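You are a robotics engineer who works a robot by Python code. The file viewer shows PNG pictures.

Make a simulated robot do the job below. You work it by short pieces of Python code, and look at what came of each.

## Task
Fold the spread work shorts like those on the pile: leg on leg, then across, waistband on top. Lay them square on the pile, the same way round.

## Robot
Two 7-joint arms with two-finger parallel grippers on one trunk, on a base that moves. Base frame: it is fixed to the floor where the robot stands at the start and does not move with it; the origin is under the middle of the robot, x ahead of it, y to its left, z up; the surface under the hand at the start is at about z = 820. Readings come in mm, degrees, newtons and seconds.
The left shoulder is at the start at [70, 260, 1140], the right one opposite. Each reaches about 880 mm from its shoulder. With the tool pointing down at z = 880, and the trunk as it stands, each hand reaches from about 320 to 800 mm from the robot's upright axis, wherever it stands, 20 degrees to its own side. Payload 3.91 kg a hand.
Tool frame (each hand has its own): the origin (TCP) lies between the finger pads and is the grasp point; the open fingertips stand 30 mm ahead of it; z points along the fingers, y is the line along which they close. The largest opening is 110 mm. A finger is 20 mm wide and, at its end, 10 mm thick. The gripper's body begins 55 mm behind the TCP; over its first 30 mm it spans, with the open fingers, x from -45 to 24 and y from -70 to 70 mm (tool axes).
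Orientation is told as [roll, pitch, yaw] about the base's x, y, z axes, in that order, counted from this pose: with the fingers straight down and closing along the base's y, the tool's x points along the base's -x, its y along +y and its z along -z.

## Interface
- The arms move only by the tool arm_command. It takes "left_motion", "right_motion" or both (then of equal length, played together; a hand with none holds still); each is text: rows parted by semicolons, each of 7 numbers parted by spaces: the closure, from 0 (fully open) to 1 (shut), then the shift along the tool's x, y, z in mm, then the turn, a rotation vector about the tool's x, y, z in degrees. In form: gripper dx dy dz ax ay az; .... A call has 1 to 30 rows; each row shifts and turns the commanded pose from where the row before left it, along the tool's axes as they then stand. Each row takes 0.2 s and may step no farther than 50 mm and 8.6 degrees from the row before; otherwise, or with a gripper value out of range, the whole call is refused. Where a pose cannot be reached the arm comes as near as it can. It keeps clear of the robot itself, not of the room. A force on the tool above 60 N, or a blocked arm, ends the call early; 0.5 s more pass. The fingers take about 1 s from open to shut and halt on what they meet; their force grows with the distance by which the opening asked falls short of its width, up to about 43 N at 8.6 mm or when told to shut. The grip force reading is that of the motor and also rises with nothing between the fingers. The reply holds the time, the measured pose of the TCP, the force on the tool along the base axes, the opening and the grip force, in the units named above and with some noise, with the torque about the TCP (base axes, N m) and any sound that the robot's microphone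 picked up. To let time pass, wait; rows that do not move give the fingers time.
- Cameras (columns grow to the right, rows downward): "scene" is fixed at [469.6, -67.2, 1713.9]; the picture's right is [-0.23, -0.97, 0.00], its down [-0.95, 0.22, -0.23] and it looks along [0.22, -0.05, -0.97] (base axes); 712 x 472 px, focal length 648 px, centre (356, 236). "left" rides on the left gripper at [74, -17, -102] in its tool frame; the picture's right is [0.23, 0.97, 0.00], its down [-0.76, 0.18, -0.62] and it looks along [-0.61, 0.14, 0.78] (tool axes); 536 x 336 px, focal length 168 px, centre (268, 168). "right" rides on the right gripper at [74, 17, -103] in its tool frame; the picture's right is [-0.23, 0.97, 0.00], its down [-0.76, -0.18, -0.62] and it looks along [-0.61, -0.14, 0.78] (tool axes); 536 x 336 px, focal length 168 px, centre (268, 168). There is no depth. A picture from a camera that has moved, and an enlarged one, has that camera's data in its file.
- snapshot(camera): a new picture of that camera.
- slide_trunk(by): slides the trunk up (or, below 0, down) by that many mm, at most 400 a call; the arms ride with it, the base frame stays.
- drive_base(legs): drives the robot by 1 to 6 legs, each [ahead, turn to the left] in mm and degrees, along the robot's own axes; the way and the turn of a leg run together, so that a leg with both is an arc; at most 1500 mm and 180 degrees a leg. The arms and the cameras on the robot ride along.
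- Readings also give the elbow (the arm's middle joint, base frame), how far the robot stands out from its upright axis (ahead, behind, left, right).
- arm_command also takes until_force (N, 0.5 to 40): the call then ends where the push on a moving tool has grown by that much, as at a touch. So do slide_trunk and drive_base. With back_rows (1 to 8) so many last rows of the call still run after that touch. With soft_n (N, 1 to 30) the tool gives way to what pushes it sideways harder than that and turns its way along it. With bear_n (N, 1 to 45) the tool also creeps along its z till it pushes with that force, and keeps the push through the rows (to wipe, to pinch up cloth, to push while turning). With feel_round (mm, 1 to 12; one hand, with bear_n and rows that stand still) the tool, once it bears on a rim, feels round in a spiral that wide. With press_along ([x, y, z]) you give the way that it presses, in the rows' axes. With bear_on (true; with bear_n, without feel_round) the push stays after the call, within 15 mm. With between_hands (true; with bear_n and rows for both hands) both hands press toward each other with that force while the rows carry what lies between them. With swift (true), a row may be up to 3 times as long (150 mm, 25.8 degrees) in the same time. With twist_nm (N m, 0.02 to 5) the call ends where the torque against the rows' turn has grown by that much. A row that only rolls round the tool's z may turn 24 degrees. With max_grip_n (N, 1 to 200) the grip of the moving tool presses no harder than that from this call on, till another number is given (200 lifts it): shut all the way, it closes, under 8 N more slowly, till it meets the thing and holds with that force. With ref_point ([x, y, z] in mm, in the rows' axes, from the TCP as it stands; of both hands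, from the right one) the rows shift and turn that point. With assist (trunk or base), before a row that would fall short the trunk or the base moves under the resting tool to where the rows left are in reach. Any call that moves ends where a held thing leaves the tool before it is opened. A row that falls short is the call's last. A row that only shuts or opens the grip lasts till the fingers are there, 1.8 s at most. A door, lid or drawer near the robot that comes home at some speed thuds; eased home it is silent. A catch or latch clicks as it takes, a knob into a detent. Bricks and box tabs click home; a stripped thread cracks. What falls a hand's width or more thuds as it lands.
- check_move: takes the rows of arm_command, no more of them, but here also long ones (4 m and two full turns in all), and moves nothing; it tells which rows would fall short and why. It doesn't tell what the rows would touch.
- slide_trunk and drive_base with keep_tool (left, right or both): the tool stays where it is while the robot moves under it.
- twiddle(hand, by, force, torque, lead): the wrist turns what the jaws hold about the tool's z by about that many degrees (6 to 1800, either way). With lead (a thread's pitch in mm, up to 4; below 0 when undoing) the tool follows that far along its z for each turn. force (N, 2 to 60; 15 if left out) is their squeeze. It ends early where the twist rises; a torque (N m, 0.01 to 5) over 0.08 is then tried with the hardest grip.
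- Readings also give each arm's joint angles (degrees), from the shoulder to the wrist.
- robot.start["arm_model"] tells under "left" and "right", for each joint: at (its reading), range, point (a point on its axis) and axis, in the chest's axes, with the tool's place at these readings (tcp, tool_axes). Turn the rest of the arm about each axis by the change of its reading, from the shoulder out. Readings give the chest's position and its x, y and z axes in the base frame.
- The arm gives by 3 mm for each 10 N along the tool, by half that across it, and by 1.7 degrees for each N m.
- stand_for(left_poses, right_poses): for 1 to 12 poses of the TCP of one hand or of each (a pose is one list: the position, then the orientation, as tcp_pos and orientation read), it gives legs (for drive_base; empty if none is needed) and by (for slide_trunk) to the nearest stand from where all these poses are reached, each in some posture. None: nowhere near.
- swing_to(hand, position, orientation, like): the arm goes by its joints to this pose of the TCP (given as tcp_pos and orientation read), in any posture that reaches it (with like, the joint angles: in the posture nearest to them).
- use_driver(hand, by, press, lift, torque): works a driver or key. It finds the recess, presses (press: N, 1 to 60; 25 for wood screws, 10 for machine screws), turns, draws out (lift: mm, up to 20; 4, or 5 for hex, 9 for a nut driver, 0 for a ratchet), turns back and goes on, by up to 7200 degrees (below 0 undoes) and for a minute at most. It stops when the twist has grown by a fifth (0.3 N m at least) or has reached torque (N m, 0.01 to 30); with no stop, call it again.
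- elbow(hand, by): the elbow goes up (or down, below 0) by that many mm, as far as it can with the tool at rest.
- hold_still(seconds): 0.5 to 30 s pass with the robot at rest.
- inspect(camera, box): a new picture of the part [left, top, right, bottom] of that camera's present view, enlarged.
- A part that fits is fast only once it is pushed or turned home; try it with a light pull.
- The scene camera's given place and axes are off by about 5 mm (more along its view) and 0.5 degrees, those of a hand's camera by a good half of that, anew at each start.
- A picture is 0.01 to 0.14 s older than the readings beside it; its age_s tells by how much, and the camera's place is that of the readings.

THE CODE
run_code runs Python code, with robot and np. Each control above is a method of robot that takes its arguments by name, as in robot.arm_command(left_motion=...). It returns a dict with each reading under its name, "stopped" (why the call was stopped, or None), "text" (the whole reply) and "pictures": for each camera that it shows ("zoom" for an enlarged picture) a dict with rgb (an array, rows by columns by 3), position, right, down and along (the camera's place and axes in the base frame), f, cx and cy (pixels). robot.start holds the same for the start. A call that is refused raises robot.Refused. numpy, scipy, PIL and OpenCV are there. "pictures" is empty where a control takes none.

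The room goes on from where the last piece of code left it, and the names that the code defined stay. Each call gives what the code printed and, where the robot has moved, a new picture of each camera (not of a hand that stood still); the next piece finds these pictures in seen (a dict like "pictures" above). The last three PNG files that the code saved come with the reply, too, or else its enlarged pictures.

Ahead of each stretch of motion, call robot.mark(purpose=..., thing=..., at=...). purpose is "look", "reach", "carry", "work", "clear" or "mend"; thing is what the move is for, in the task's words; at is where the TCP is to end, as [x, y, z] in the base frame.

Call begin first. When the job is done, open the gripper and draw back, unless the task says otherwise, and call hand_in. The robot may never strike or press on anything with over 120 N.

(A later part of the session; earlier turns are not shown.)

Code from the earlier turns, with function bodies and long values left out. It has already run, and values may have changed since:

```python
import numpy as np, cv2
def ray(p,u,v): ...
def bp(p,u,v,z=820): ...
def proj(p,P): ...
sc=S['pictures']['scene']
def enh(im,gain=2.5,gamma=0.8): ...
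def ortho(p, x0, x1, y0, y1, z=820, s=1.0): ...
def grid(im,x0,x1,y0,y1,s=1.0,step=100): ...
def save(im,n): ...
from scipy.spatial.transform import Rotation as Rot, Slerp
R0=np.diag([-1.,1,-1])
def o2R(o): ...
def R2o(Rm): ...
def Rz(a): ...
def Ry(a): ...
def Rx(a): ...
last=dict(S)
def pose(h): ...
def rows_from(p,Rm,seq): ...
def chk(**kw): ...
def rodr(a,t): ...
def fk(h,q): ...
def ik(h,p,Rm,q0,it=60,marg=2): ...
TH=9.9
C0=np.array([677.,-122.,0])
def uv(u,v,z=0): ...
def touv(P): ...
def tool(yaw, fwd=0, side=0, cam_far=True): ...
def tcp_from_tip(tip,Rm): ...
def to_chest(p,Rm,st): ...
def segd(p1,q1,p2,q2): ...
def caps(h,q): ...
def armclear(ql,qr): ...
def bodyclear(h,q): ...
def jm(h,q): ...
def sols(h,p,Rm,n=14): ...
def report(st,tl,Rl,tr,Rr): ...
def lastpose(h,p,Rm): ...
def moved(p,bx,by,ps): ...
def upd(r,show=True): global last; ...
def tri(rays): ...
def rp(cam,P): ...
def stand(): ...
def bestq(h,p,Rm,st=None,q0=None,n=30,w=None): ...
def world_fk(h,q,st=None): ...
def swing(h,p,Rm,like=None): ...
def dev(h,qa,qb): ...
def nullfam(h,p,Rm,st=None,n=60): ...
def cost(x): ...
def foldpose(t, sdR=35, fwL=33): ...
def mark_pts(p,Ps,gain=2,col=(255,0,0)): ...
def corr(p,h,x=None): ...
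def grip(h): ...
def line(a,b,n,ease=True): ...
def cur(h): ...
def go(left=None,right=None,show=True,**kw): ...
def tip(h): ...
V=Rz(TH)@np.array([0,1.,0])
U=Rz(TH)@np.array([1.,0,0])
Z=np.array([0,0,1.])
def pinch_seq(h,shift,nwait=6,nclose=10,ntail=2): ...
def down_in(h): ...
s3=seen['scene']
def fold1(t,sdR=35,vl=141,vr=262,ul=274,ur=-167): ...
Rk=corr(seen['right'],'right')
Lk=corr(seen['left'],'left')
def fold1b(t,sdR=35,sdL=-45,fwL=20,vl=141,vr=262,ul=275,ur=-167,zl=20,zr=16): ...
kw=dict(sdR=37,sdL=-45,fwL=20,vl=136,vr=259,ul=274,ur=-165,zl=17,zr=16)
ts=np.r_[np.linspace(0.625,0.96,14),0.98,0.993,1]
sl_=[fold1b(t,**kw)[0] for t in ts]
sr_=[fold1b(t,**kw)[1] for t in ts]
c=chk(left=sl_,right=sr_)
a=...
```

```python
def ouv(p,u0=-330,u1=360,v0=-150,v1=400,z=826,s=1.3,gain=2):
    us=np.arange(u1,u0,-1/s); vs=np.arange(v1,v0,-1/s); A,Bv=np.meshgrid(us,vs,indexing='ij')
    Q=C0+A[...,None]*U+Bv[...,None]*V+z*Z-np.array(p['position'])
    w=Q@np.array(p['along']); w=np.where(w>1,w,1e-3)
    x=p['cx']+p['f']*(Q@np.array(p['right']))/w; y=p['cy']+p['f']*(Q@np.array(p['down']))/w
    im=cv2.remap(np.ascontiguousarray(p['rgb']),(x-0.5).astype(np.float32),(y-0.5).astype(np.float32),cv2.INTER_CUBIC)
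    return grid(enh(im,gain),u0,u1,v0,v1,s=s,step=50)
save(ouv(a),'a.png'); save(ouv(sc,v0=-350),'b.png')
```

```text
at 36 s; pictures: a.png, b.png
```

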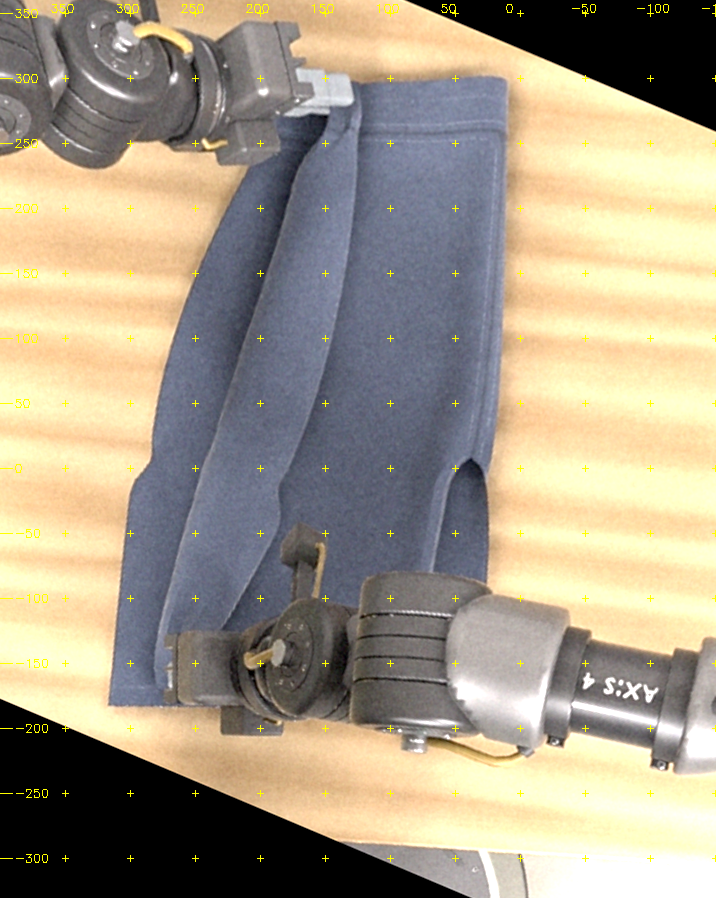

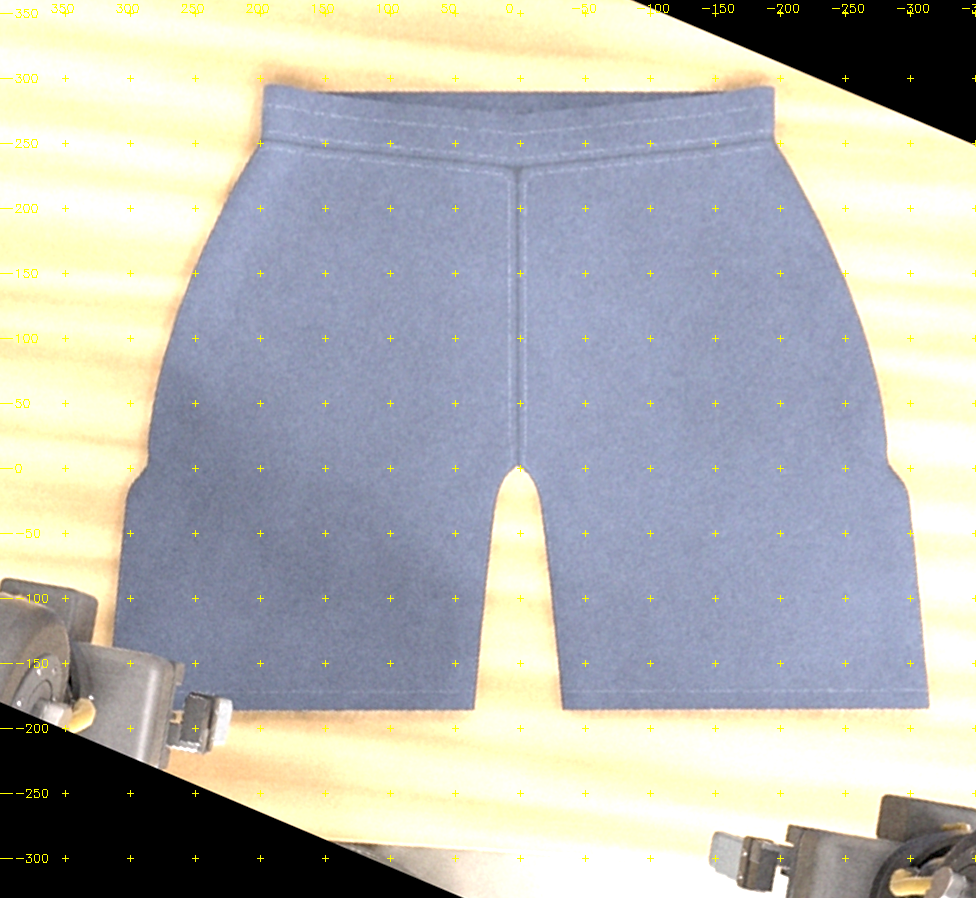

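```python
from scipy.interpolate import PchipInterpolator
def spline(W,n,ease=0.5):
    W=np.array(W,float); s=np.r_[0,np.cumsum(np.linalg.norm(np.diff(W,axis=0),axis=1))]; s/=s[-1]
    t=np.linspace(0,1,n+1)[1:]; t=(1-ease)*t+ease*(0.5-0.5*np.cos(np.pi*t))
    return PchipInterpolator(s,W)(t)
def mk(w):
    vl,hl,vr,hr,sd=w
    Rl=tool(TH,20,-45); Rr=tool(TH,0,sd)
    return (1.0,tcp_from_tip(uv(274,vl,823+hl),Rl),Rl),(1.0,tcp_from_tip(uv(-166,vr,823+hr),Rr),Rr)
up=spline([[137,22,258,16,37],[112,62,212,90,33],[68,108,125,185,24],[12,130,18,238,14]],12)
dn=spline([[12,130,18,238,14],[20,124,38,212,15],[48,105,85,178,19],[76,80,135,130,26],[100,50,187,74,31],[114,28,221,32,33],[119,21,232,16,33]],18)
W=np.vstack([up,dn]); sl_=[mk(w)[0] for w in W]; sr_=[mk(w)[1] for w in W]
c=chk(left=sl_,right=sr_); print(c)
if c.startswith('every'):
    robot.mark(purpose='mend',thing='lay the right leg evenly on the left leg',at=sr_[-1][1].round().tolist())
    r=go(left=sl_,right=sr_); print(tip('left'),tip('right'))
    a=robot.inspect(camera='scene',box=[110,40,470,470])['pictures']['zoom']; save(ouv(a),'a.png')
```

```text
every row is in reach
stopped: None
left [913.3, 59.2, 864.0] [46.7, 14.0, -155.7] F [-0.7, -0.1, 0.1] w 4.7 42.9 q [95.7, 74.2, -120.0, 108.4, -17.6, -13.3, -15.1]
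right [476.0, 61.9, 864.3] [-32.8, 0.2, -169.9] F [2.1, 0.0, 2.4] w 2.5 42.3 q [91.2, -20.2, -102.4, 108.3, -44.8, -0.1, -5.8]
base [197.2, 0.3, -32.7] chest [198.7, 0.7, 1140.8] t 42.9
["left joints allow a turn about the tool's z of: [160.0, -190.0]", "right joints allow a turn about the tool's z of: [180.0, -170.0]"]
[274.2 118.  844. ] [-166.4  232.   839.1]
at 43 s; pictures: scene, right, left, a.png
```

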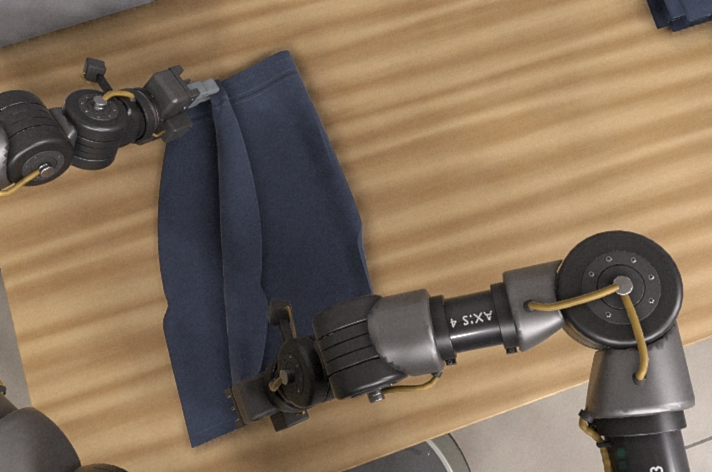

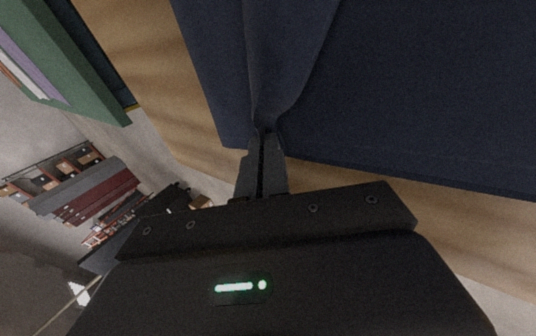

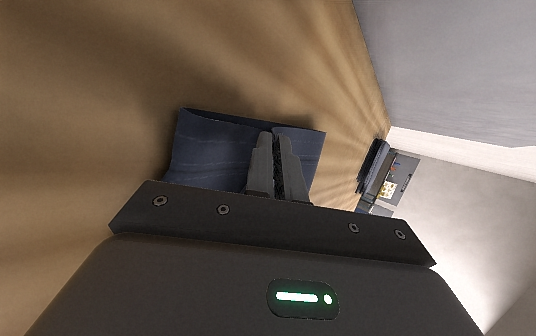

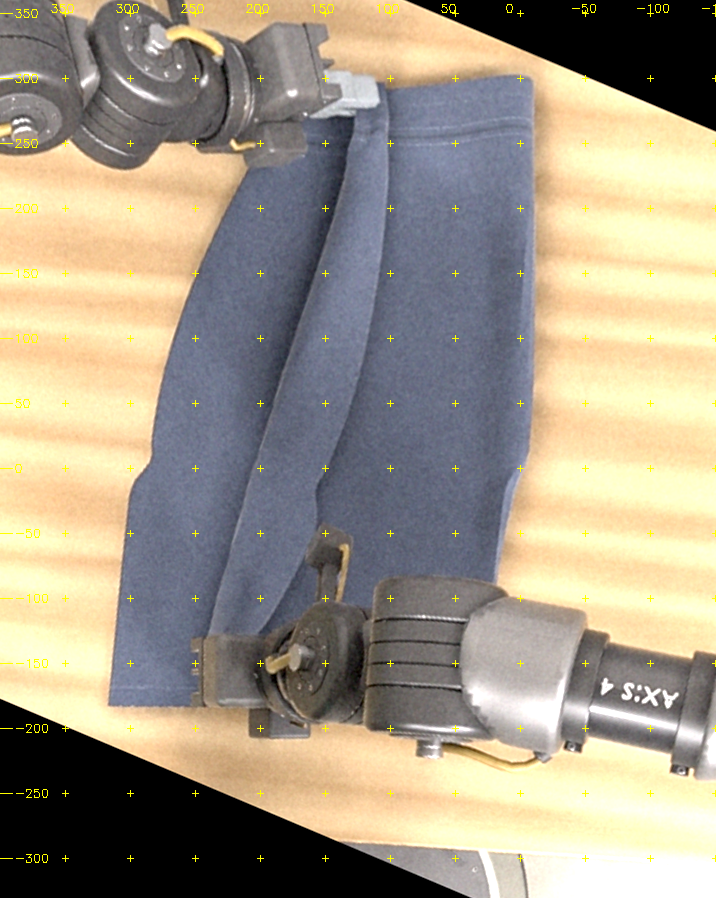

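```python
def open_seq(h,start,wid,n,keep):
    # keep: world direction in which lies the finger that stays
    g,p,Q=start; y=Q[:,1]*np.sign(Q[:,1]@keep); w0=last[h+'_gripper_width']
    return line(start,(1-wid/110,p-y*(wid-w0)/2,Q),n,ease=False)
robot.mark(purpose='clear',thing='right half of the shorts, laid on the left half',at=(pose('right')[0]+40*V+25*Z).round().tolist())
g,p,Q=cur('left'); sl_=line(cur('left'),(1,p+10*V-3*Z,Q),3); sl_+=open_seq('left',sl_[-1],80,7,V); sl_+=[sl_[-1]]*2
g,p,Q=cur('right'); sr_=line(cur('right'),(1,p+8*V,Q),3); sr_+=open_seq('right',sr_[-1],80,7,-V); sr_+=[sr_[-1]]*2
c=chk(left=sl_,right=sr_); print(c)
if c.startswith('every'):
    r=go(left=sl_,right=sr_); print(tip('left'),tip('right'))
    a=robot.inspect(camera='scene',box=[110,40,470,470])['pictures']['zoom']; save(ouv(a),'a.png')
```

```text
right hand would fall short: row 9, 10 (row 9: joint 2 at its end (1 is at the shoulder); short by 5.0 mm and 0.0 degrees; the last pose is in reach with the trunk moved by -100.0 mm; with assist the robot looks for a place from which the rows are in reach)
at 43 s; pictures: scene
```

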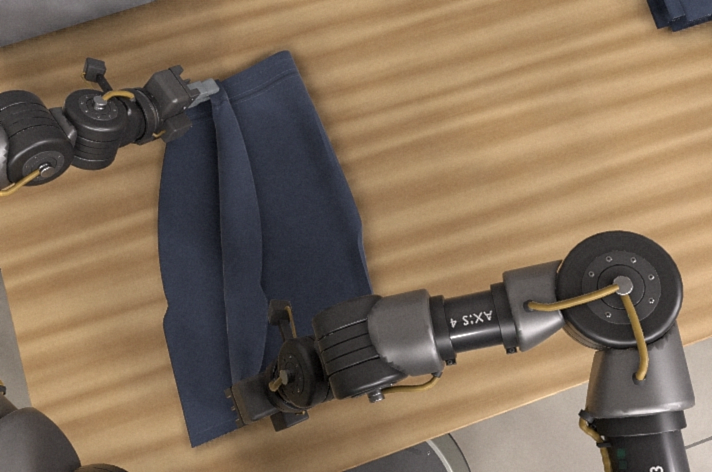

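```python
def at_finger(P,Q,w,keep):
    y=Q[:,1]*np.sign(Q[:,1]@keep)
    return (1-w/110,np.array(P)-y*w/2-30*Q[:,2],Q)
g,p,Q=cur('right'); sr_=line(cur('right'),(1,p+8*V,Q),3)
for k in np.linspace(0,1,8)[1:]:
    sr_.append(at_finger(uv(-166.4,239,838+2*k),tool(TH,0,33+10*k),2.5+77.5*k,-V))
sr_+=[sr_[-1]]*2
c=chk(left=sl_,right=sr_); print(c)
if c.startswith('every'):
    r=go(left=sl_,right=sr_); print(tip('left'),tip('right'))
    a=robot.inspect(camera='scene',box=[110,40,470,470])['pictures']['zoom']; save(ouv(a),'a.png')
```

```text
every row is in reach
stopped: None
left [916.3, 43.3, 887.8] [46.6, 13.9, -155.8] F [-0.1, 0.5, 0.1] w 79.7 0.0 q [99.2, 72.5, -119.5, 109.0, -21.6, -13.7, -11.8]
right [470.4, 93.5, 888.6] [-43.2, -0.2, -170.3] F [1.0, 0.3, 0.9] w 80.0 0.1 q [86.5, -18.5, -99.9, 108.3, -39.7, -0.2, -8.1]
base [197.2, 0.3, -32.6] chest [198.9, 0.8, 1142.8] t 45.4
["left joints allow a turn about the tool's z of: [160.0, -180.0]", "right joints allow a turn about the tool's z of: [190.0, -170.0]"]
[274.3 101.8 867.8] [-166.5  268.3  866.7]
at 45 s; pictures: scene, right, left, a.png
```

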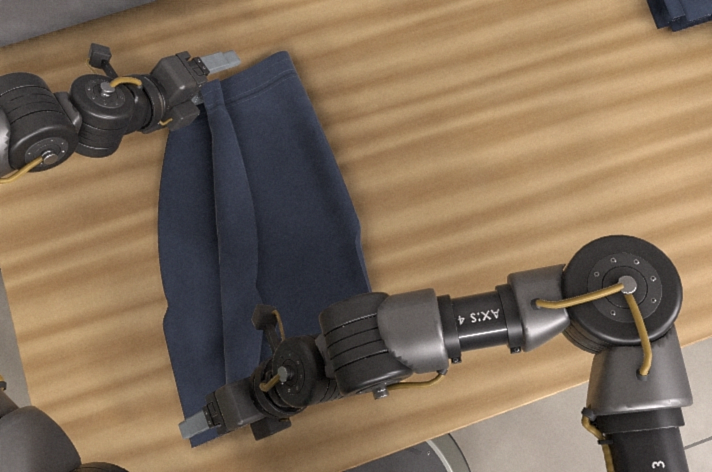

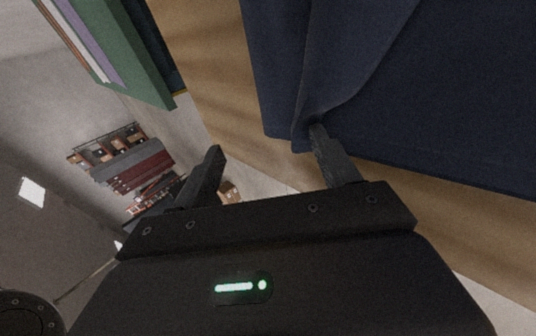

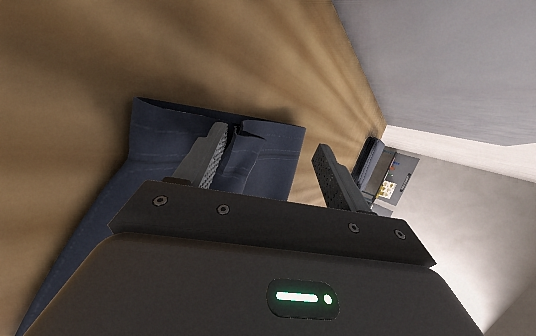

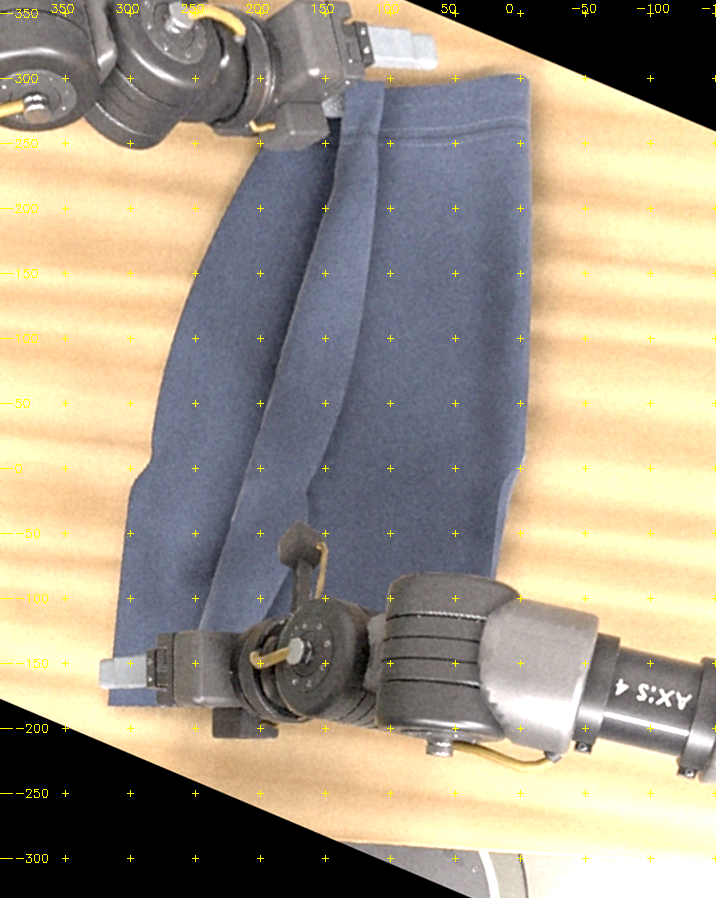

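```python
a=robot.inspect(camera='left',box=[170,80,330,200])['pictures']['zoom']; save(enh(a['rgb'],3),'a.png'); zl=corr(a,'left')
b=robot.inspect(camera='right',box=[230,40,410,200])['pictures']['zoom']; save(enh(b['rgb'],4),'b.png'); zr=corr(b,'right')
c=robot.inspect(camera='scene',box=[150,50,330,200])['pictures']['zoom']; save(enh(c['rgb'],2.2),'c.png')
```

```text
at 45 s; pictures: a.png, b.png, c.png
```

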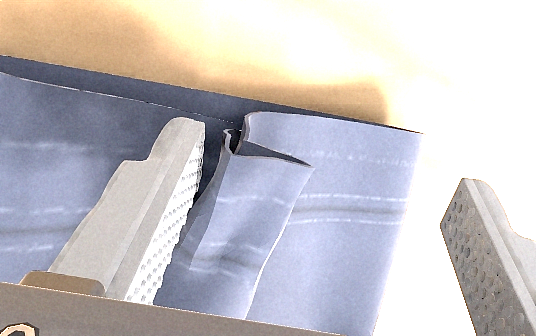

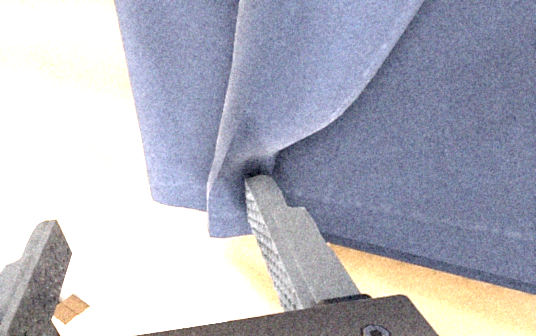

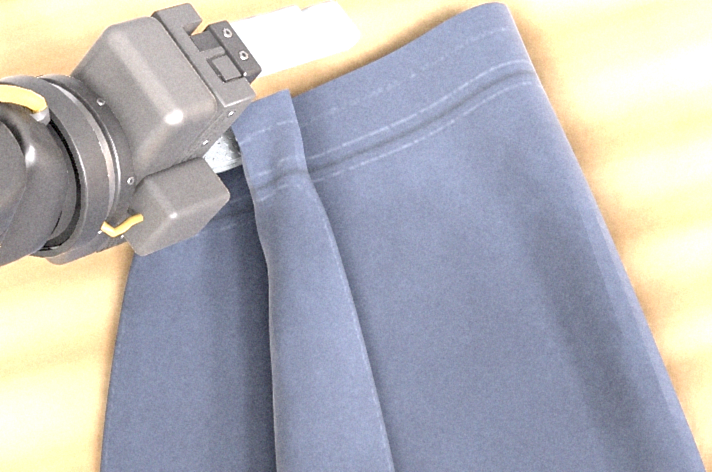

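```python
X,e=tri([ray(zl,313,167),ray(c,291,90)]); print('lip corner',touv(X).round(1),e)
X,e=tri([ray(zl,422,132),ray(c,503,3)]); print('fold top corner',touv(X).round(1),e)
X,e=tri([ray(zl,270,250),ray(c,306,176)]); print('lip band bottom',touv(X).round(1),e)
for zz in (828,838,848):
    print(zz,[touv(bp(zr,*q,zz)).round(0)[:2].tolist() for q in [(420,0),(340,115),(275,152),(210,235),(208,185),(238,0),(152,200),(330,243),(536,285)]])
Rk=corr(seen['right'],'right')
d=robot.inspect(camera='scene',box=[160,200,340,460])['pictures']['zoom']; save(enh(d['rgb'],2.5),'a.png')
p,Q=pose('right'); print([touv(p+Q@np.array([x,y,30])).round(0).tolist() for x in (-10,10) for y in (-40,40,50)])
```

```text
lip corner [276.9 102.5 861.5] [0.6, 0.6]
fold top corner [291.9  -4.7 838.8] [1.1, 1.1]
lip band bottom [242.9 108.7 852.1] [3.4, 3.4]
828 [[-108.0, 193.0], [-135.0, 210.0], [-150.0, 233.0], [-201.0, 274.0], [-170.0, 269.0], [-100.0, 245.0], [-187.0, 315.0], [-187.0, 210.0], [-184.0, 150.0]]
838 [[-106.0, 191.0], [-132.0, 206.0], [-145.0, 227.0], [-192.0, 265.0], [-164.0, 261.0], [-99.0, 238.0], [-179.0, 302.0], [-179.0, 206.0], [-176.0, 151.0]]
848 [[-105.0, 188.0], [-128.0, 202.0], [-140.0, 222.0], [-183.0, 256.0], [-157.0, 252.0], [-98.0, 231.0], [-172.0, 290.0], [-171.0, 202.0], [-168.0, 152.0]]
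[[-176.0, 298.0, 894.0], [-177.0, 239.0, 839.0], [-177.0, 232.0, 833.0], [-156.0, 297.0, 894.0], [-157.0, 239.0, 839.0], [-157.0, 232.0, 832.0]]
at 45 s; pictures: a.png
```

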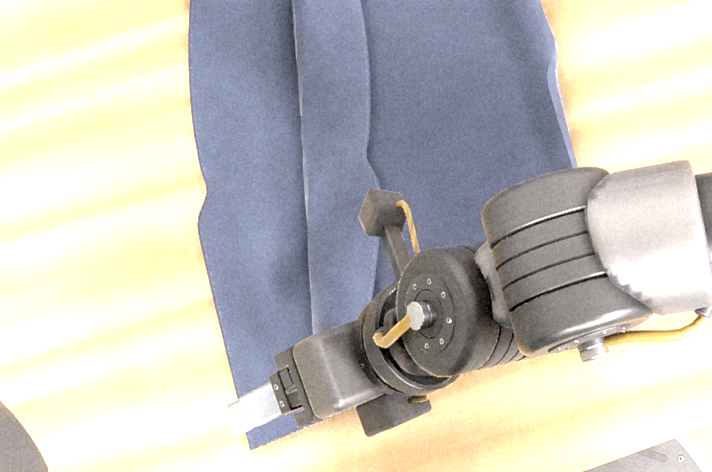

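```python
def mkL(w):
    u,v,z,fw,sd,wd=w; return at_finger(uv(u,v,z),tool(TH,fw,sd),wd,-V)
def mkR(w):
    u,v,z,sd,wd=w; return at_finger(uv(u,v,z),tool(TH,0,sd),wd,-V)
WL=np.vstack([spline([[274,73.5,896,20,-45,80],[272,76,875,22,-22,88],[269,82,848,24,0,90],[268,86,840,24,6,90]],11),
              spline([[268,86,840,24,6,90],[267,125,838,24,8,90],[262,172,836,24,10,90]],13)])
WR=np.vstack([spline([[-166.5,239,839.5,43,80],[-163,210,841,44,80],[-148,190,839,45,80],[-142,192,836,46,80]],8),
              spline([[-142,192,836,46,80],[-144,240,836,50,80],[-152,290,837,58,80]],16)])
sl_=[mkL(w) for w in WL]; sr_=[mkR(w) for w in WR]
c=chk(left=sl_,right=sr_); print(c)
if c.startswith('every'):
    robot.mark(purpose='mend',thing='turn over the curled outer edge of the top leg',at=sl_[-1][1].round().tolist())
    r=go(left=sl_,right=sr_); print(tip('left'),tip('right'))
    a=robot.inspect(camera='scene',box=[110,40,470,470])['pictures']['zoom']; save(ouv(a),'a.png')
```

```text
every row is in reach
stopped: None
left [885.9, 129.3, 870.7] [-10.3, 24.0, -174.0] F [-0.3, 0.0, 0.4] w 89.6 0.4 q [110.5, 50.5, -128.4, 108.3, -77.3, -17.5, 7.0]
right [477.4, 133.9, 887.6] [-57.9, 0.2, -169.9] F [1.1, 0.2, 1.1] w 80.0 0.1 q [76.7, -17.5, -100.8, 102.8, -30.2, 2.3, -18.1]
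base [197.2, 0.3, -32.6] chest [198.7, 0.9, 1138.9] t 50.7
["left joints allow a turn about the tool's z of: [180.0, -160.0]", "right joints allow a turn about the tool's z of: [200.0, -160.0]"]
[261.3 216.2 843.7] [-152.7  311.8  871.7]
at 51 s; pictures: scene, right, left, a.png
```

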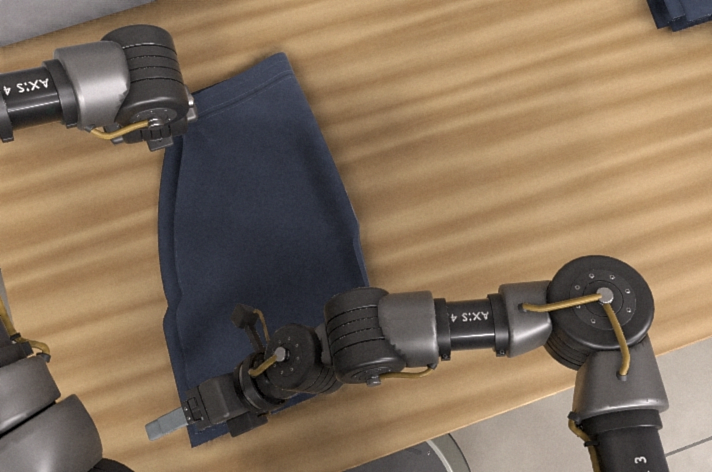

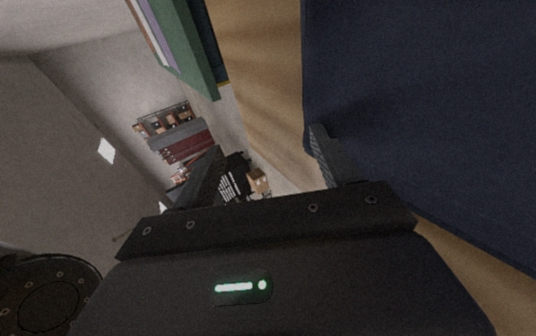

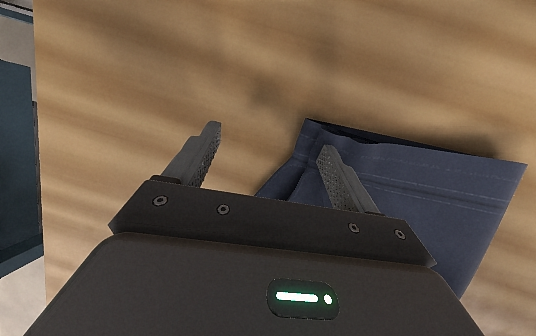

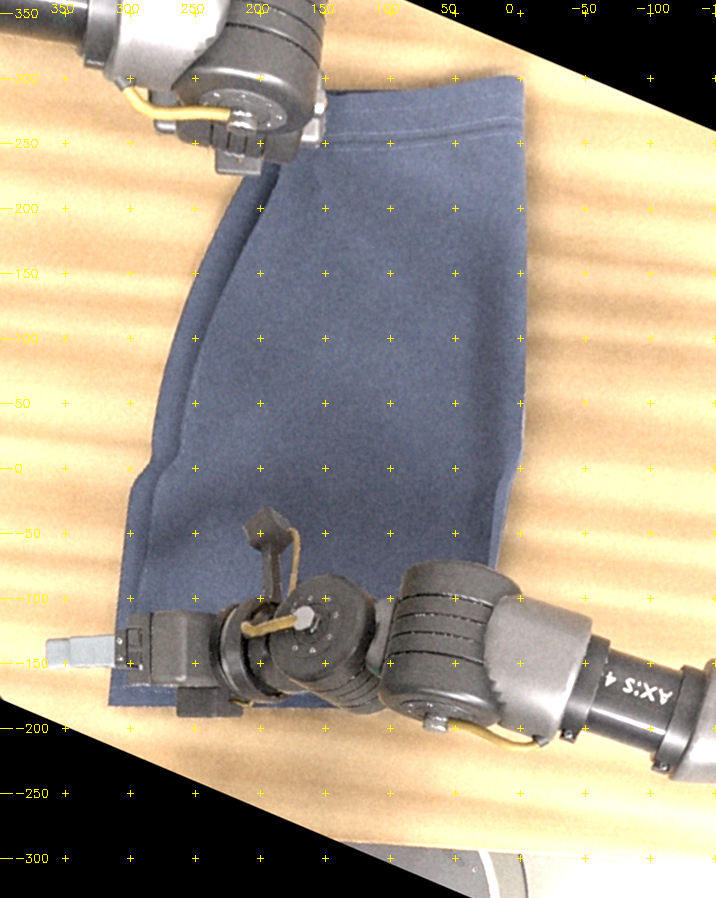

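```python
def tl(yaw,fwd=0,side=0,spin=180): return Rz(yaw)@Rx(side)@Ry(-fwd)@Rz(spin)@R0
def P_(u,v,z,Q,w): return (1-w/110,tcp_from_tip(uv(u,v,z),Q),Q)
def path(start,ways,n,ease=0.6):
    W=[start]+ways; P=np.array([w[1] for w in W],float); Rs=Rot.from_matrix([w[2] for w in W])
    ang=np.degrees((Rs[:-1].inv()*Rs[1:]).magnitude())
    d=np.sqrt(np.linalg.norm(np.diff(P,axis=0),axis=1)**2+(4*ang)**2)+1e-3
    s=np.r_[0,np.cumsum(d)]; s/=s[-1]
    t=np.linspace(0,1,n+1)[1:]; t=np.clip((1-ease)*t+ease*(0.5-0.5*np.cos(np.pi*t)),0,1)
    return list(zip(np.interp(t,s,[w[0] for w in W]),PchipInterpolator(s,P)(t),Slerp(s,Rs)(t).as_matrix()))
def maxstep(h,s):
    p,Q=pose(h); a=b=0
    for g,q,Rm in s:
        a=max(a,np.linalg.norm(q-p)); b=max(b,np.degrees(Rot.from_matrix(Q.T@Rm).magnitude())); p,Q=q,Rm
    return round(a,1),round(b,1)
QL2=tl(TH,0,-15,270); QR2=tl(TH,0,15,90)
# emulate the stand of fold 2
for ps in (-9,-4):
  st=(197,0,TH+ps,1140); st2=(197-200*np.cos(np.radians(TH+ps)),-200*np.sin(np.radians(TH+ps)),TH+ps,1140)
  print(ps,'start',report(st,uv(260,150,826),QL2,uv(260,35,826),QR2))
  print(ps,'top',report(st,uv(120,135,990),QL2,uv(120,20,990),QR2))
  print(ps,'end',report(st2,uv(-285,150,840),QL2,uv(-285,35,840),QR2))
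g,p,Q=cur('left'); sl_=path(cur('left'),[(g,p+[0,0,35],Q),P_(235,200,930,tl(TH,5,-10,240),60)],16)
g,p,Q=cur('right'); sr_=path(cur('right'),[(g,p+[0,0,35]-10*V,Q),P_(-70,100,950,tl(TH,0,20,130),60)],16)
print(maxstep('left',sl_),maxstep('right',sr_),chk(left=sl_,right=sr_))
```

```text
-9 start none L10 R0
-9 top 22 arm 77 body 262 L[106.  10. -89.  79. -81.  17.  81.] R[ 113.   15. -107.   77.  -71.   33.   57.]
-9 end 26 arm 77 body 166 L[ 86.   5. -88. 122. -81. -11. 124.] R[ 83.  34. -83. 131. -81.  -1.  87.]
-4 start 65 arm 77 body 230 L[ 75. -15.   6.  12. -32. -82. -41.] R[  64.  -12.    8.   38.   14. -102. -101.]
-4 top 77 arm 77 body 257 L[ 111.    2. -101.   74.  -70.   27.   81.] R[ 124.   19. -128.   89.  -48.   39.   72.]
-4 end 70 arm 77 body 150 L[  95.    3. -100.  120.  -66.   -7.  120.] R[  99.   36. -107.  135.  -61.   -4.   93.]
(np.float64(15.2), np.float64(6.5)) (np.float64(20.7), np.float64(5.8)) every row is in reach
at 51 s; pictures: scene
```

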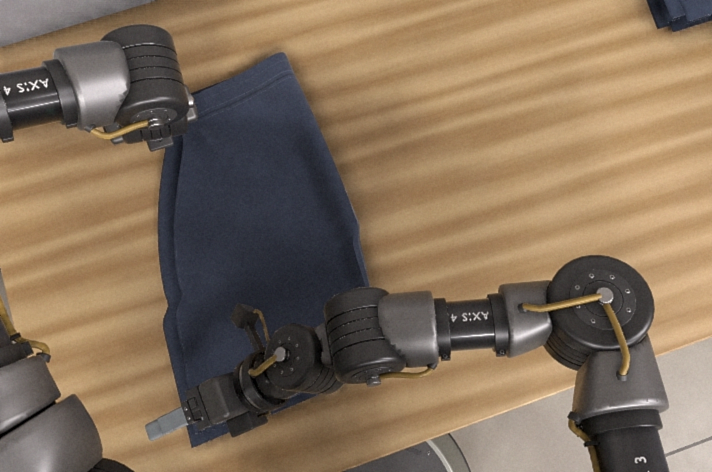

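```python
def best2(st,a,b,ql0=(95,0,-120,55,-70,5,80),qr0=(95,0,-120,55,-70,5,60)):
    ql,el=ik('left',*to_chest(a[1],a[2],st),ql0,marg=4); qr,er=ik('right',*to_chest(b[1],b[2],st),qr0,marg=4)
    return 'e %.0f %.0f clr %.0f L%s R%s'%(el,er,armclear(ql,qr),ql.round(),qr.round())
for d in (60,90):
 for cz in (1140,1200):
  for ps in (-5,):
    bx,by=197+d*np.cos(np.radians(-32.6)),d*np.sin(np.radians(-32.6))
    st=(bx,by,TH+ps,cz); st2=(bx-230*np.cos(np.radians(TH+ps)),by-230*np.sin(np.radians(TH+ps)),TH+ps,cz)
    print(d,cz,touv([bx,by,0]).round())
    print('  hover',best2(st,P_(260,150,880,QL2,50),P_(260,35,880,QR2,50)))
    print('  start',best2(st,P_(260,150,826,QL2,50),P_(260,35,826,QR2,50)))
    print('  top',best2(st,P_(135,140,980,QL2,50),P_(135,25,980,QR2,50)))
    print('  end',best2(st2,P_(-285,150,840,QL2,50),P_(-285,35,840,QR2,50)))
```

```text
60 1140 [-408.  162.    0.]
  hover e 0 0 clr 77 L[ 100.    2. -113.   51.  -65.   30.   61.] R[  99.   -1. -116.   39.  -69.   38.   42.]
  start e 0 0 clr 77 L[  95.    1. -114.   49.  -61.   27.   60.] R[  94.   -1. -117.   38.  -64.   35.   42.]
  top e 0 0 clr 77 L[109.  13. -96.  90. -73.  20.  87.] R[109.  20. -96.  90. -76.  23.  69.]
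  end e 0 0 clr 77 L[ 94.   8. -98. 129. -69. -10. 124.] R[  95.   29. -100.  136.  -67.   -6.  100.]
60 1200 [-408.  162.    0.]
  hover e 0 0 clr 77 L[  94.    1. -114.   49.  -60.   27.   60.] R[  93.   -2. -117.   38.  -64.   35.   42.]
  start e 0 0 clr 77 L[  89.   -1. -117.   45.  -56.   26.   59.] R[  87.   -4. -121.   32.  -59.   36.   41.]
  top e 0 0 clr 77 L[103.  13. -98.  92. -69.  14.  87.] R[103.  21. -99.  91. -71.  18.  69.]
  end e 0 0 clr 77 L[  87.    8. -104.  124.  -66.  -18.  118.] R[  87.   29. -105.  132.  -64.  -14.   93.]
90 1140 [-386.  142.    0.]
  hover e 0 0 clr 77 L[ 100.    9. -109.   64.  -65.   24.   65.] R[  99.    3. -110.   51.  -69.   30.   49.]
  start e 0 0 clr 77 L[  95.    8. -111.   63.  -61.   21.   65.] R[  94.    2. -111.   50.  -64.   27.   49.]
  top e 0 0 clr 77 L[109.  17. -94.  99. -73.  19.  91.] R[108.  20. -94.  95. -76.  22.  75.]
  end e 0 0 clr 77 L[ 95.   9. -99. 135. -69. -12. 130.] R[  94.   25. -100.  140.  -68.   -8.  108.]
90 1200 [-386.  142.    0.]
  hover e 0 0 clr 77 L[  95.    8. -111.   62.  -60.   20.   64.] R[  93.    2. -111.   50.  -64.   27.   48.]
  start e 0 0 clr 77 L[  90.    7. -113.   58.  -56.   19.   63.] R[  88.    0. -114.   45.  -60.   26.   47.]
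  top e 0 0 clr 77 L[103.  17. -98. 100. -69.  12.  91.] R[102.  20. -97.  97. -72.  16.  75.]
  end e 0 0 clr 77 L[  87.    8. -105.  131.  -67.  -21.  123.] R[  87.   25. -105.  135.  -65.  -17.  100.]
at 51 s; pictures: none, as the robot has not moved
```

```python
robot.mark(purpose='reach',thing='waistband of the shorts',at=P_(260,150,880,QL2,50)[1].round().tolist())
g,p,Q=cur('left'); sl_=path(cur('left'),[(g,p+[0,0,30],Q),P_(235,180,915,tl(TH,5,-12,245),55)],14)
g,p,Q=cur('right'); sr_=path(cur('right'),[(g,p+[0,0,35]-10*V,Q),P_(-20,50,950,tl(TH,0,20,125),55)],14)
c=chk(left=sl_,right=sr_); print(maxstep('left',sl_),maxstep('right',sr_),c)
if c.startswith('every'):
    r=go(left=sl_,right=sr_)
    a=robot.inspect(camera='scene',box=[110,40,470,470])['pictures']['zoom']; save(ouv(a),'a.png')
    r=upd(robot.drive_base(legs=[[65,0],[0,37.5]],keep_tool='both')); print(tip('left'),tip('right'))
    a=robot.inspect(camera='scene',box=[110,40,470,470])['pictures']['zoom']; save(ouv(a),'b.png')
```

```text
(np.float64(15.3), np.float64(7.9)) (np.float64(31.6), np.float64(6.9)) every row is in reach
stopped: None
left [874.7, 101.6, 944.4] [9.1, -8.6, -105.2] F [-0.1, 0.1, 0.0] w 55.2 0.1 q [117.1, 62.7, -116.7, 103.6, -72.7, 8.1, 58.8]
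right [651.1, -86.6, 976.8] [-11.7, -16.5, 136.5] F [1.4, 1.0, 0.5] w 54.9 0.0 q [107.3, -15.3, -97.4, 75.2, -65.2, 31.9, 20.7]
base [197.2, 0.3, -32.7] chest [198.6, 0.9, 1140.4] t 54.1
["left joints allow a turn about the tool's z of: [230.0, -110.0]", "right joints allow a turn about the tool's z of: [160.0, -170.0]"]
stopped: None
left [874.9, 100.6, 943.7] [9.3, -8.5, -105.1] F [-0.1, 0.1, 0.3] w 55.2 0.1 q [107.2, 10.3, -112.3, 74.1, -62.8, 20.6, 48.7]
right [650.7, -86.9, 976.5] [-12.0, -16.5, 136.6] F [0.7, 1.4, 0.8] w 54.9 0.0 q [103.6, 29.1, -87.7, 131.3, -68.3, 11.1, 67.3]
base [253.9, -31.8, 5.1] chest [252.2, -33.4, 1139.4] t 62.0
[235.8 179.2 914.4] [-19.9  49.5 948.4]
at 62 s; pictures: scene, right, left, a.png, b.png
```

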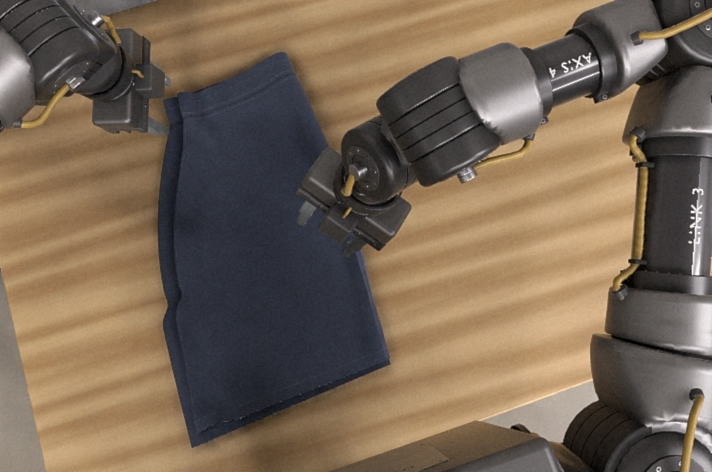

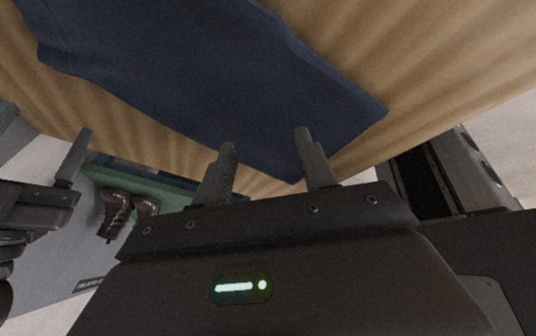

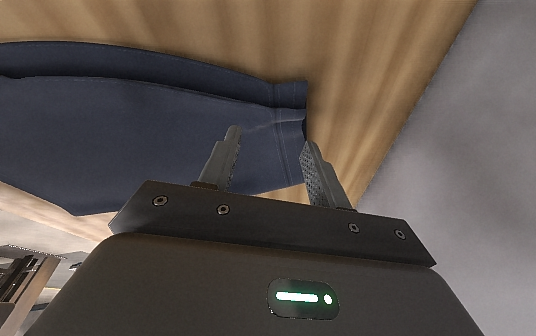

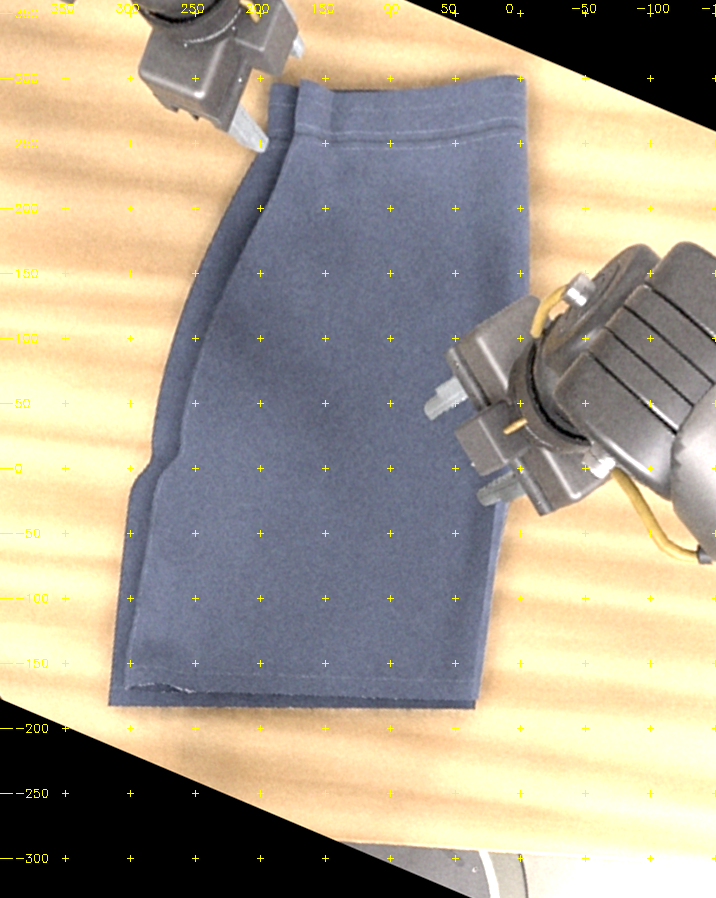

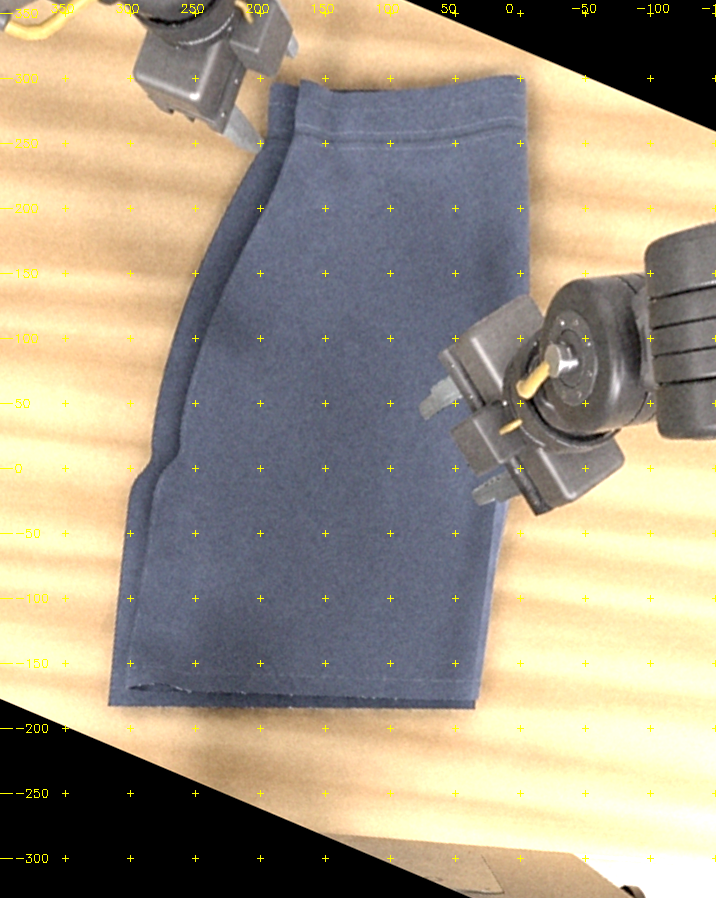

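```python
Lk=corr(seen['left'],'left')
print('L bottom corner',touv(bp(Lk,308,80,828)).round(),'top corner',touv(bp(Lk,306,110,838)).round(),'fold corner',touv(bp(Lk,304,181,839)).round())
sl_=path(cur('left'),[P_(257,143,862,QL2,52)],13)
sr_=path(cur('right'),[P_(190,30,915,tl(TH,0,16,98),52),P_(258,30,862,QR2,52)],13)
c=chk(left=sl_,right=sr_); print(maxstep('left',sl_),maxstep('right',sr_),c)
if c.startswith('every'):
    r=go(left=sl_,right=sr_); print(tip('left'),tip('right'))
    zl=corr(robot.inspect(camera='left',box=[170,60,370,200])['pictures']['zoom'],'left'); save(enh(zl['rgb'],2.5),'a.png')
    zr=corr(robot.inspect(camera='right',box=[170,60,370,200])['pictures']['zoom'],'right'); save(enh(zr['rgb'],3),'b.png')
```

```text
L bottom corner [290. 186. 828.] top corner [285. 154. 838.] fold corner [278.  -1. 839.]
(np.float64(6.9), np.float64(2.6)) (np.float64(29.5), np.float64(3.9)) every row is in reach
stopped: None
left [903.9, 71.1, 890.9] [0.1, -15.2, -80.2] F [-0.2, 0.2, 0.3] w 52.4 0.2 q [98.0, 2.6, -110.6, 53.7, -64.2, 26.1, 61.8]
right [927.4, -55.7, 891.6] [-0.1, -14.9, 99.8] F [-0.2, 1.3, 0.5] w 53.0 0.0 q [96.8, 1.3, -111.3, 42.6, -69.9, 31.7, 41.6]
base [253.9, -31.8, 5.1] chest [252.4, -33.3, 1138.5] t 65.1
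["left joints allow a turn about the tool's z of: [260.0, -120.0]", "right joints allow a turn about the tool's z of: [140.0, -250.0]"]
[256.8 143.3 861.9] [258.1  30.  862.6]
at 65 s; pictures: scene, right, left, a.png, b.png
```

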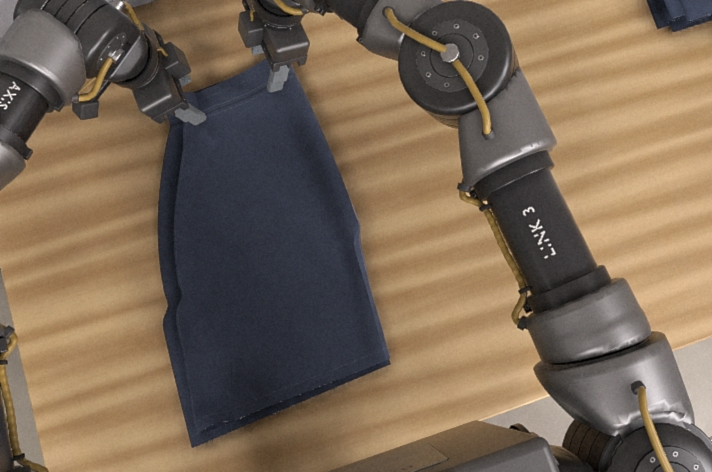

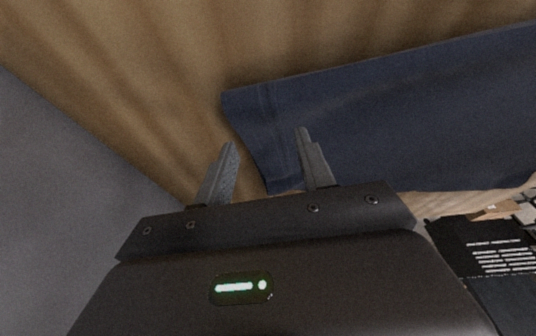

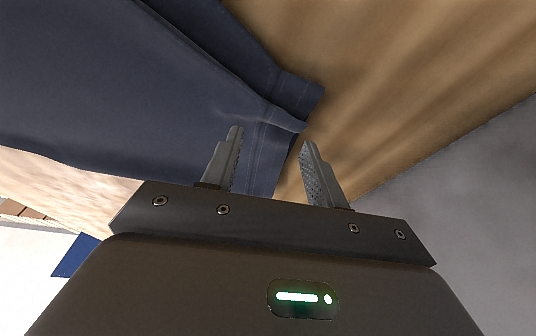

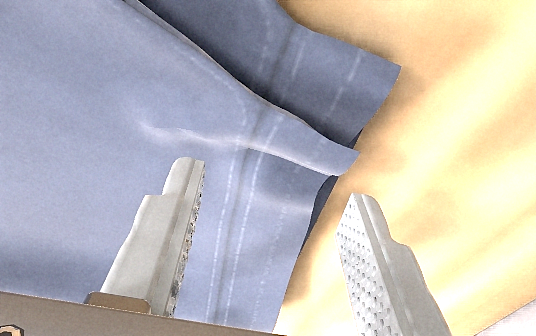

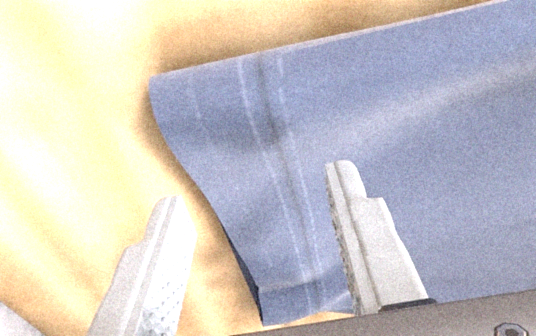

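```python
print('left cam')
for n,q,zz in [('bot corner',(401,66),827),('top corner',(359,153),843),('kink',(333,176),846),('edge',(312,225),830),('edge2',(285,300),830),('botedge',(325,205),822)]:
    print(n,touv(bp(zl,*q,zz)).round(1))
print('right cam')
for n,q,zz in [('fold corner',(150,77),836),('edge',(165,140),836),('edge2',(200,190),831),('edge3',(228,235),828),('fold',(400,22),832)]:
    print(n,touv(bp(zr,*q,zz)).round(1))
print(tri([ray(zl,359,153),ray(Lk,306,110),ray(seen['scene'],177.5,93)]))
print(touv(tri([ray(zl,359,153),ray(Lk,306,110)])[0]))
```

```text
left cam
bot corner [289.4 183.8 827. ]
top corner [284.  156.8 843. ]
kink [277.5 146.  846. ]
edge [284.3  99.4 830. ]
edge2 [290.1  24.2 830. ]
botedge [288.8 107.2 822. ]
right cam
fold corner [284.7 -13.5 836. ]
edge [290.2  11.7 836. ]
edge2 [287.9  44.9 831. ]
edge3 [285.7  82.9 828. ]
fold [199.8  -8.7 832. ]
(array([924.7,  89.3, 856.4]), [1.6, 0.4, 2.0])
[282.26859888 159.74857773 847.2       ]
at 65 s; pictures: none, as the robot has not moved
```

```python
robot.mark(purpose='reach',thing='waistband of the shorts',at=P_(232,133,828,QL2,0)[1].round().tolist())
r=go(left=path(cur('left'),[P_(252,133,835,QL2,52)],4),right=path(cur('right'),[P_(254,25,835,QR2,52)],4),show=False)
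print(tip('left'),tip('right'),down_in('left'),down_in('right'),r['left_wrist_force'],r['right_wrist_force'])
r=go(left=pinch_seq('left',-20*U,7,11,2),right=pinch_seq('right',-20*U,7,11,2),bear_n=8,press_along=[0.259,0,0.966])
print(tip('left'),tip('right'))
zl=corr(robot.inspect(camera='left',box=[190,70,350,180])['pictures']['zoom'],'left'); save(enh(zl['rgb'],2.5),'a.png')
zr=corr(robot.inspect(camera='right',box=[190,70,350,180])['pictures']['zoom'],'right'); save(enh(zr['rgb'],3),'b.png')
```

```text
[252.2 132.2 835. ] [253.6  24.7 834.8] [0.2605, -0.0017, 0.9655] [0.2605, -0.0051, 0.9655] [-0.1, 0.3, 0.2] [0.3, 1.0, 0.9]
stopped: None
left [882.4, 55.9, 856.0] [0.6, -14.9, -80.2] F [2.5, -0.3, 8.5] w 9.3 42.4 q [94.3, 4.1, -107.8, 60.5, -62.7, 18.4, 65.9]
right [904.8, -64.6, 856.0] [-0.1, -15.1, 99.9] F [2.3, 2.5, 8.3] w 10.2 40.3 q [93.0, 7.3, -105.8, 54.1, -68.1, 22.2, 45.7]
base [253.9, -31.8, 5.1] chest [250.8, -33.6, 1138.6] t 70.8
["left joints allow a turn about the tool's z of: [260.0, -120.0]", "right joints allow a turn about the tool's z of: [140.0, -250.0]"]
[233.2 132.2 827. ] [234.3  25.2 827. ]
at 71 s; pictures: scene, right, left, a.png, b.png
```

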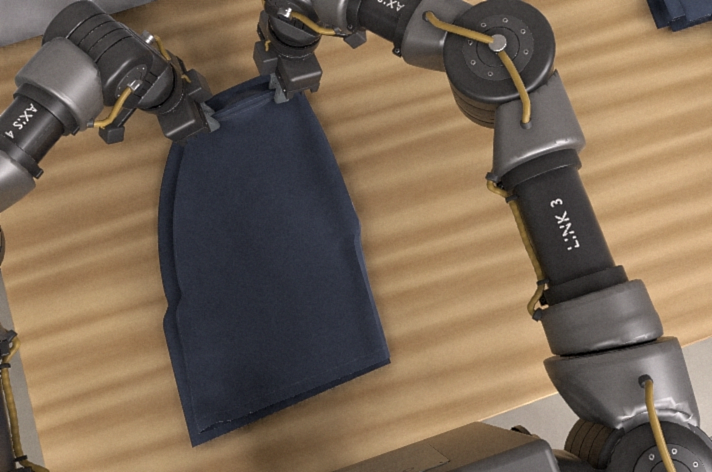

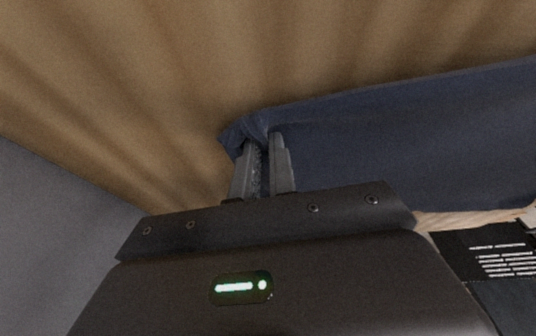

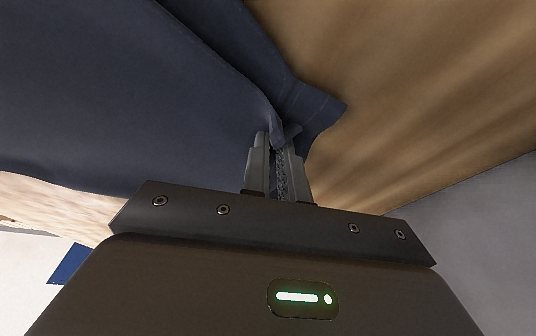

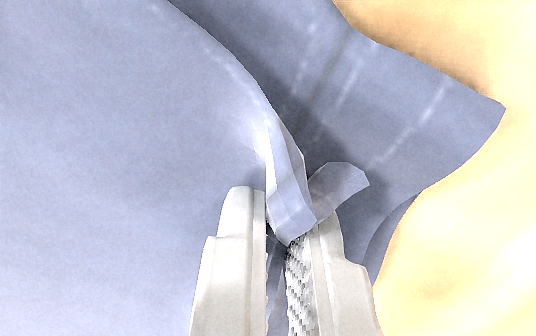

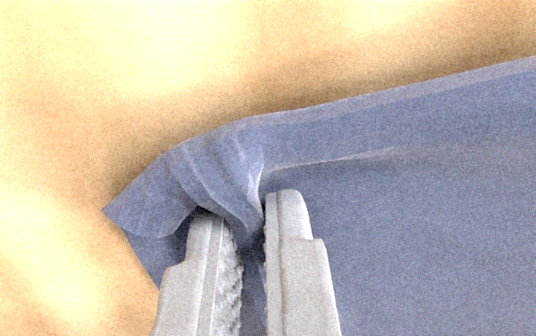

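```python
for q in [(505,105),(480,150),(450,180),(415,195),(390,215),(368,255),(385,260),(375,300)]: print('L',q,touv(bp(zl,*q,823)).round(0))
for q in [(103,210),(128,237),(160,287),(170,237)]: print('R',q,touv(bp(zr,*q,823)).round(0),touv(bp(zr,*q,835)).round(0))
a=robot.inspect(camera='scene',box=[170,50,320,150])['pictures']['zoom']; save(enh(a['rgb'],2.5),'a.png')
b=robot.inspect(camera='left',box=[250,90,350,200])['pictures']['zoom']; save(enh(b['rgb'],2.2),'b.png')
```

```text
L (505, 105) [275. 179. 823.]
L (480, 150) [276. 166. 823.]
L (450, 180) [274. 156. 823.]
L (415, 195) [267. 149. 823.]
L (390, 215) [264. 140. 823.]
L (368, 255) [264. 122. 823.]
L (385, 260) [270. 121. 823.]
L (375, 300) [275. 101. 823.]
R (103, 210) [276.   9. 823.] [269.  -0. 835.]
R (128, 237) [273.  22. 823.] [267.  10. 835.]
R (160, 287) [273.  48. 823.] [267.  34. 835.]
R (170, 237) [261.  25. 823.] [256.  14. 835.]
at 71 s; pictures: a.png, b.png
```

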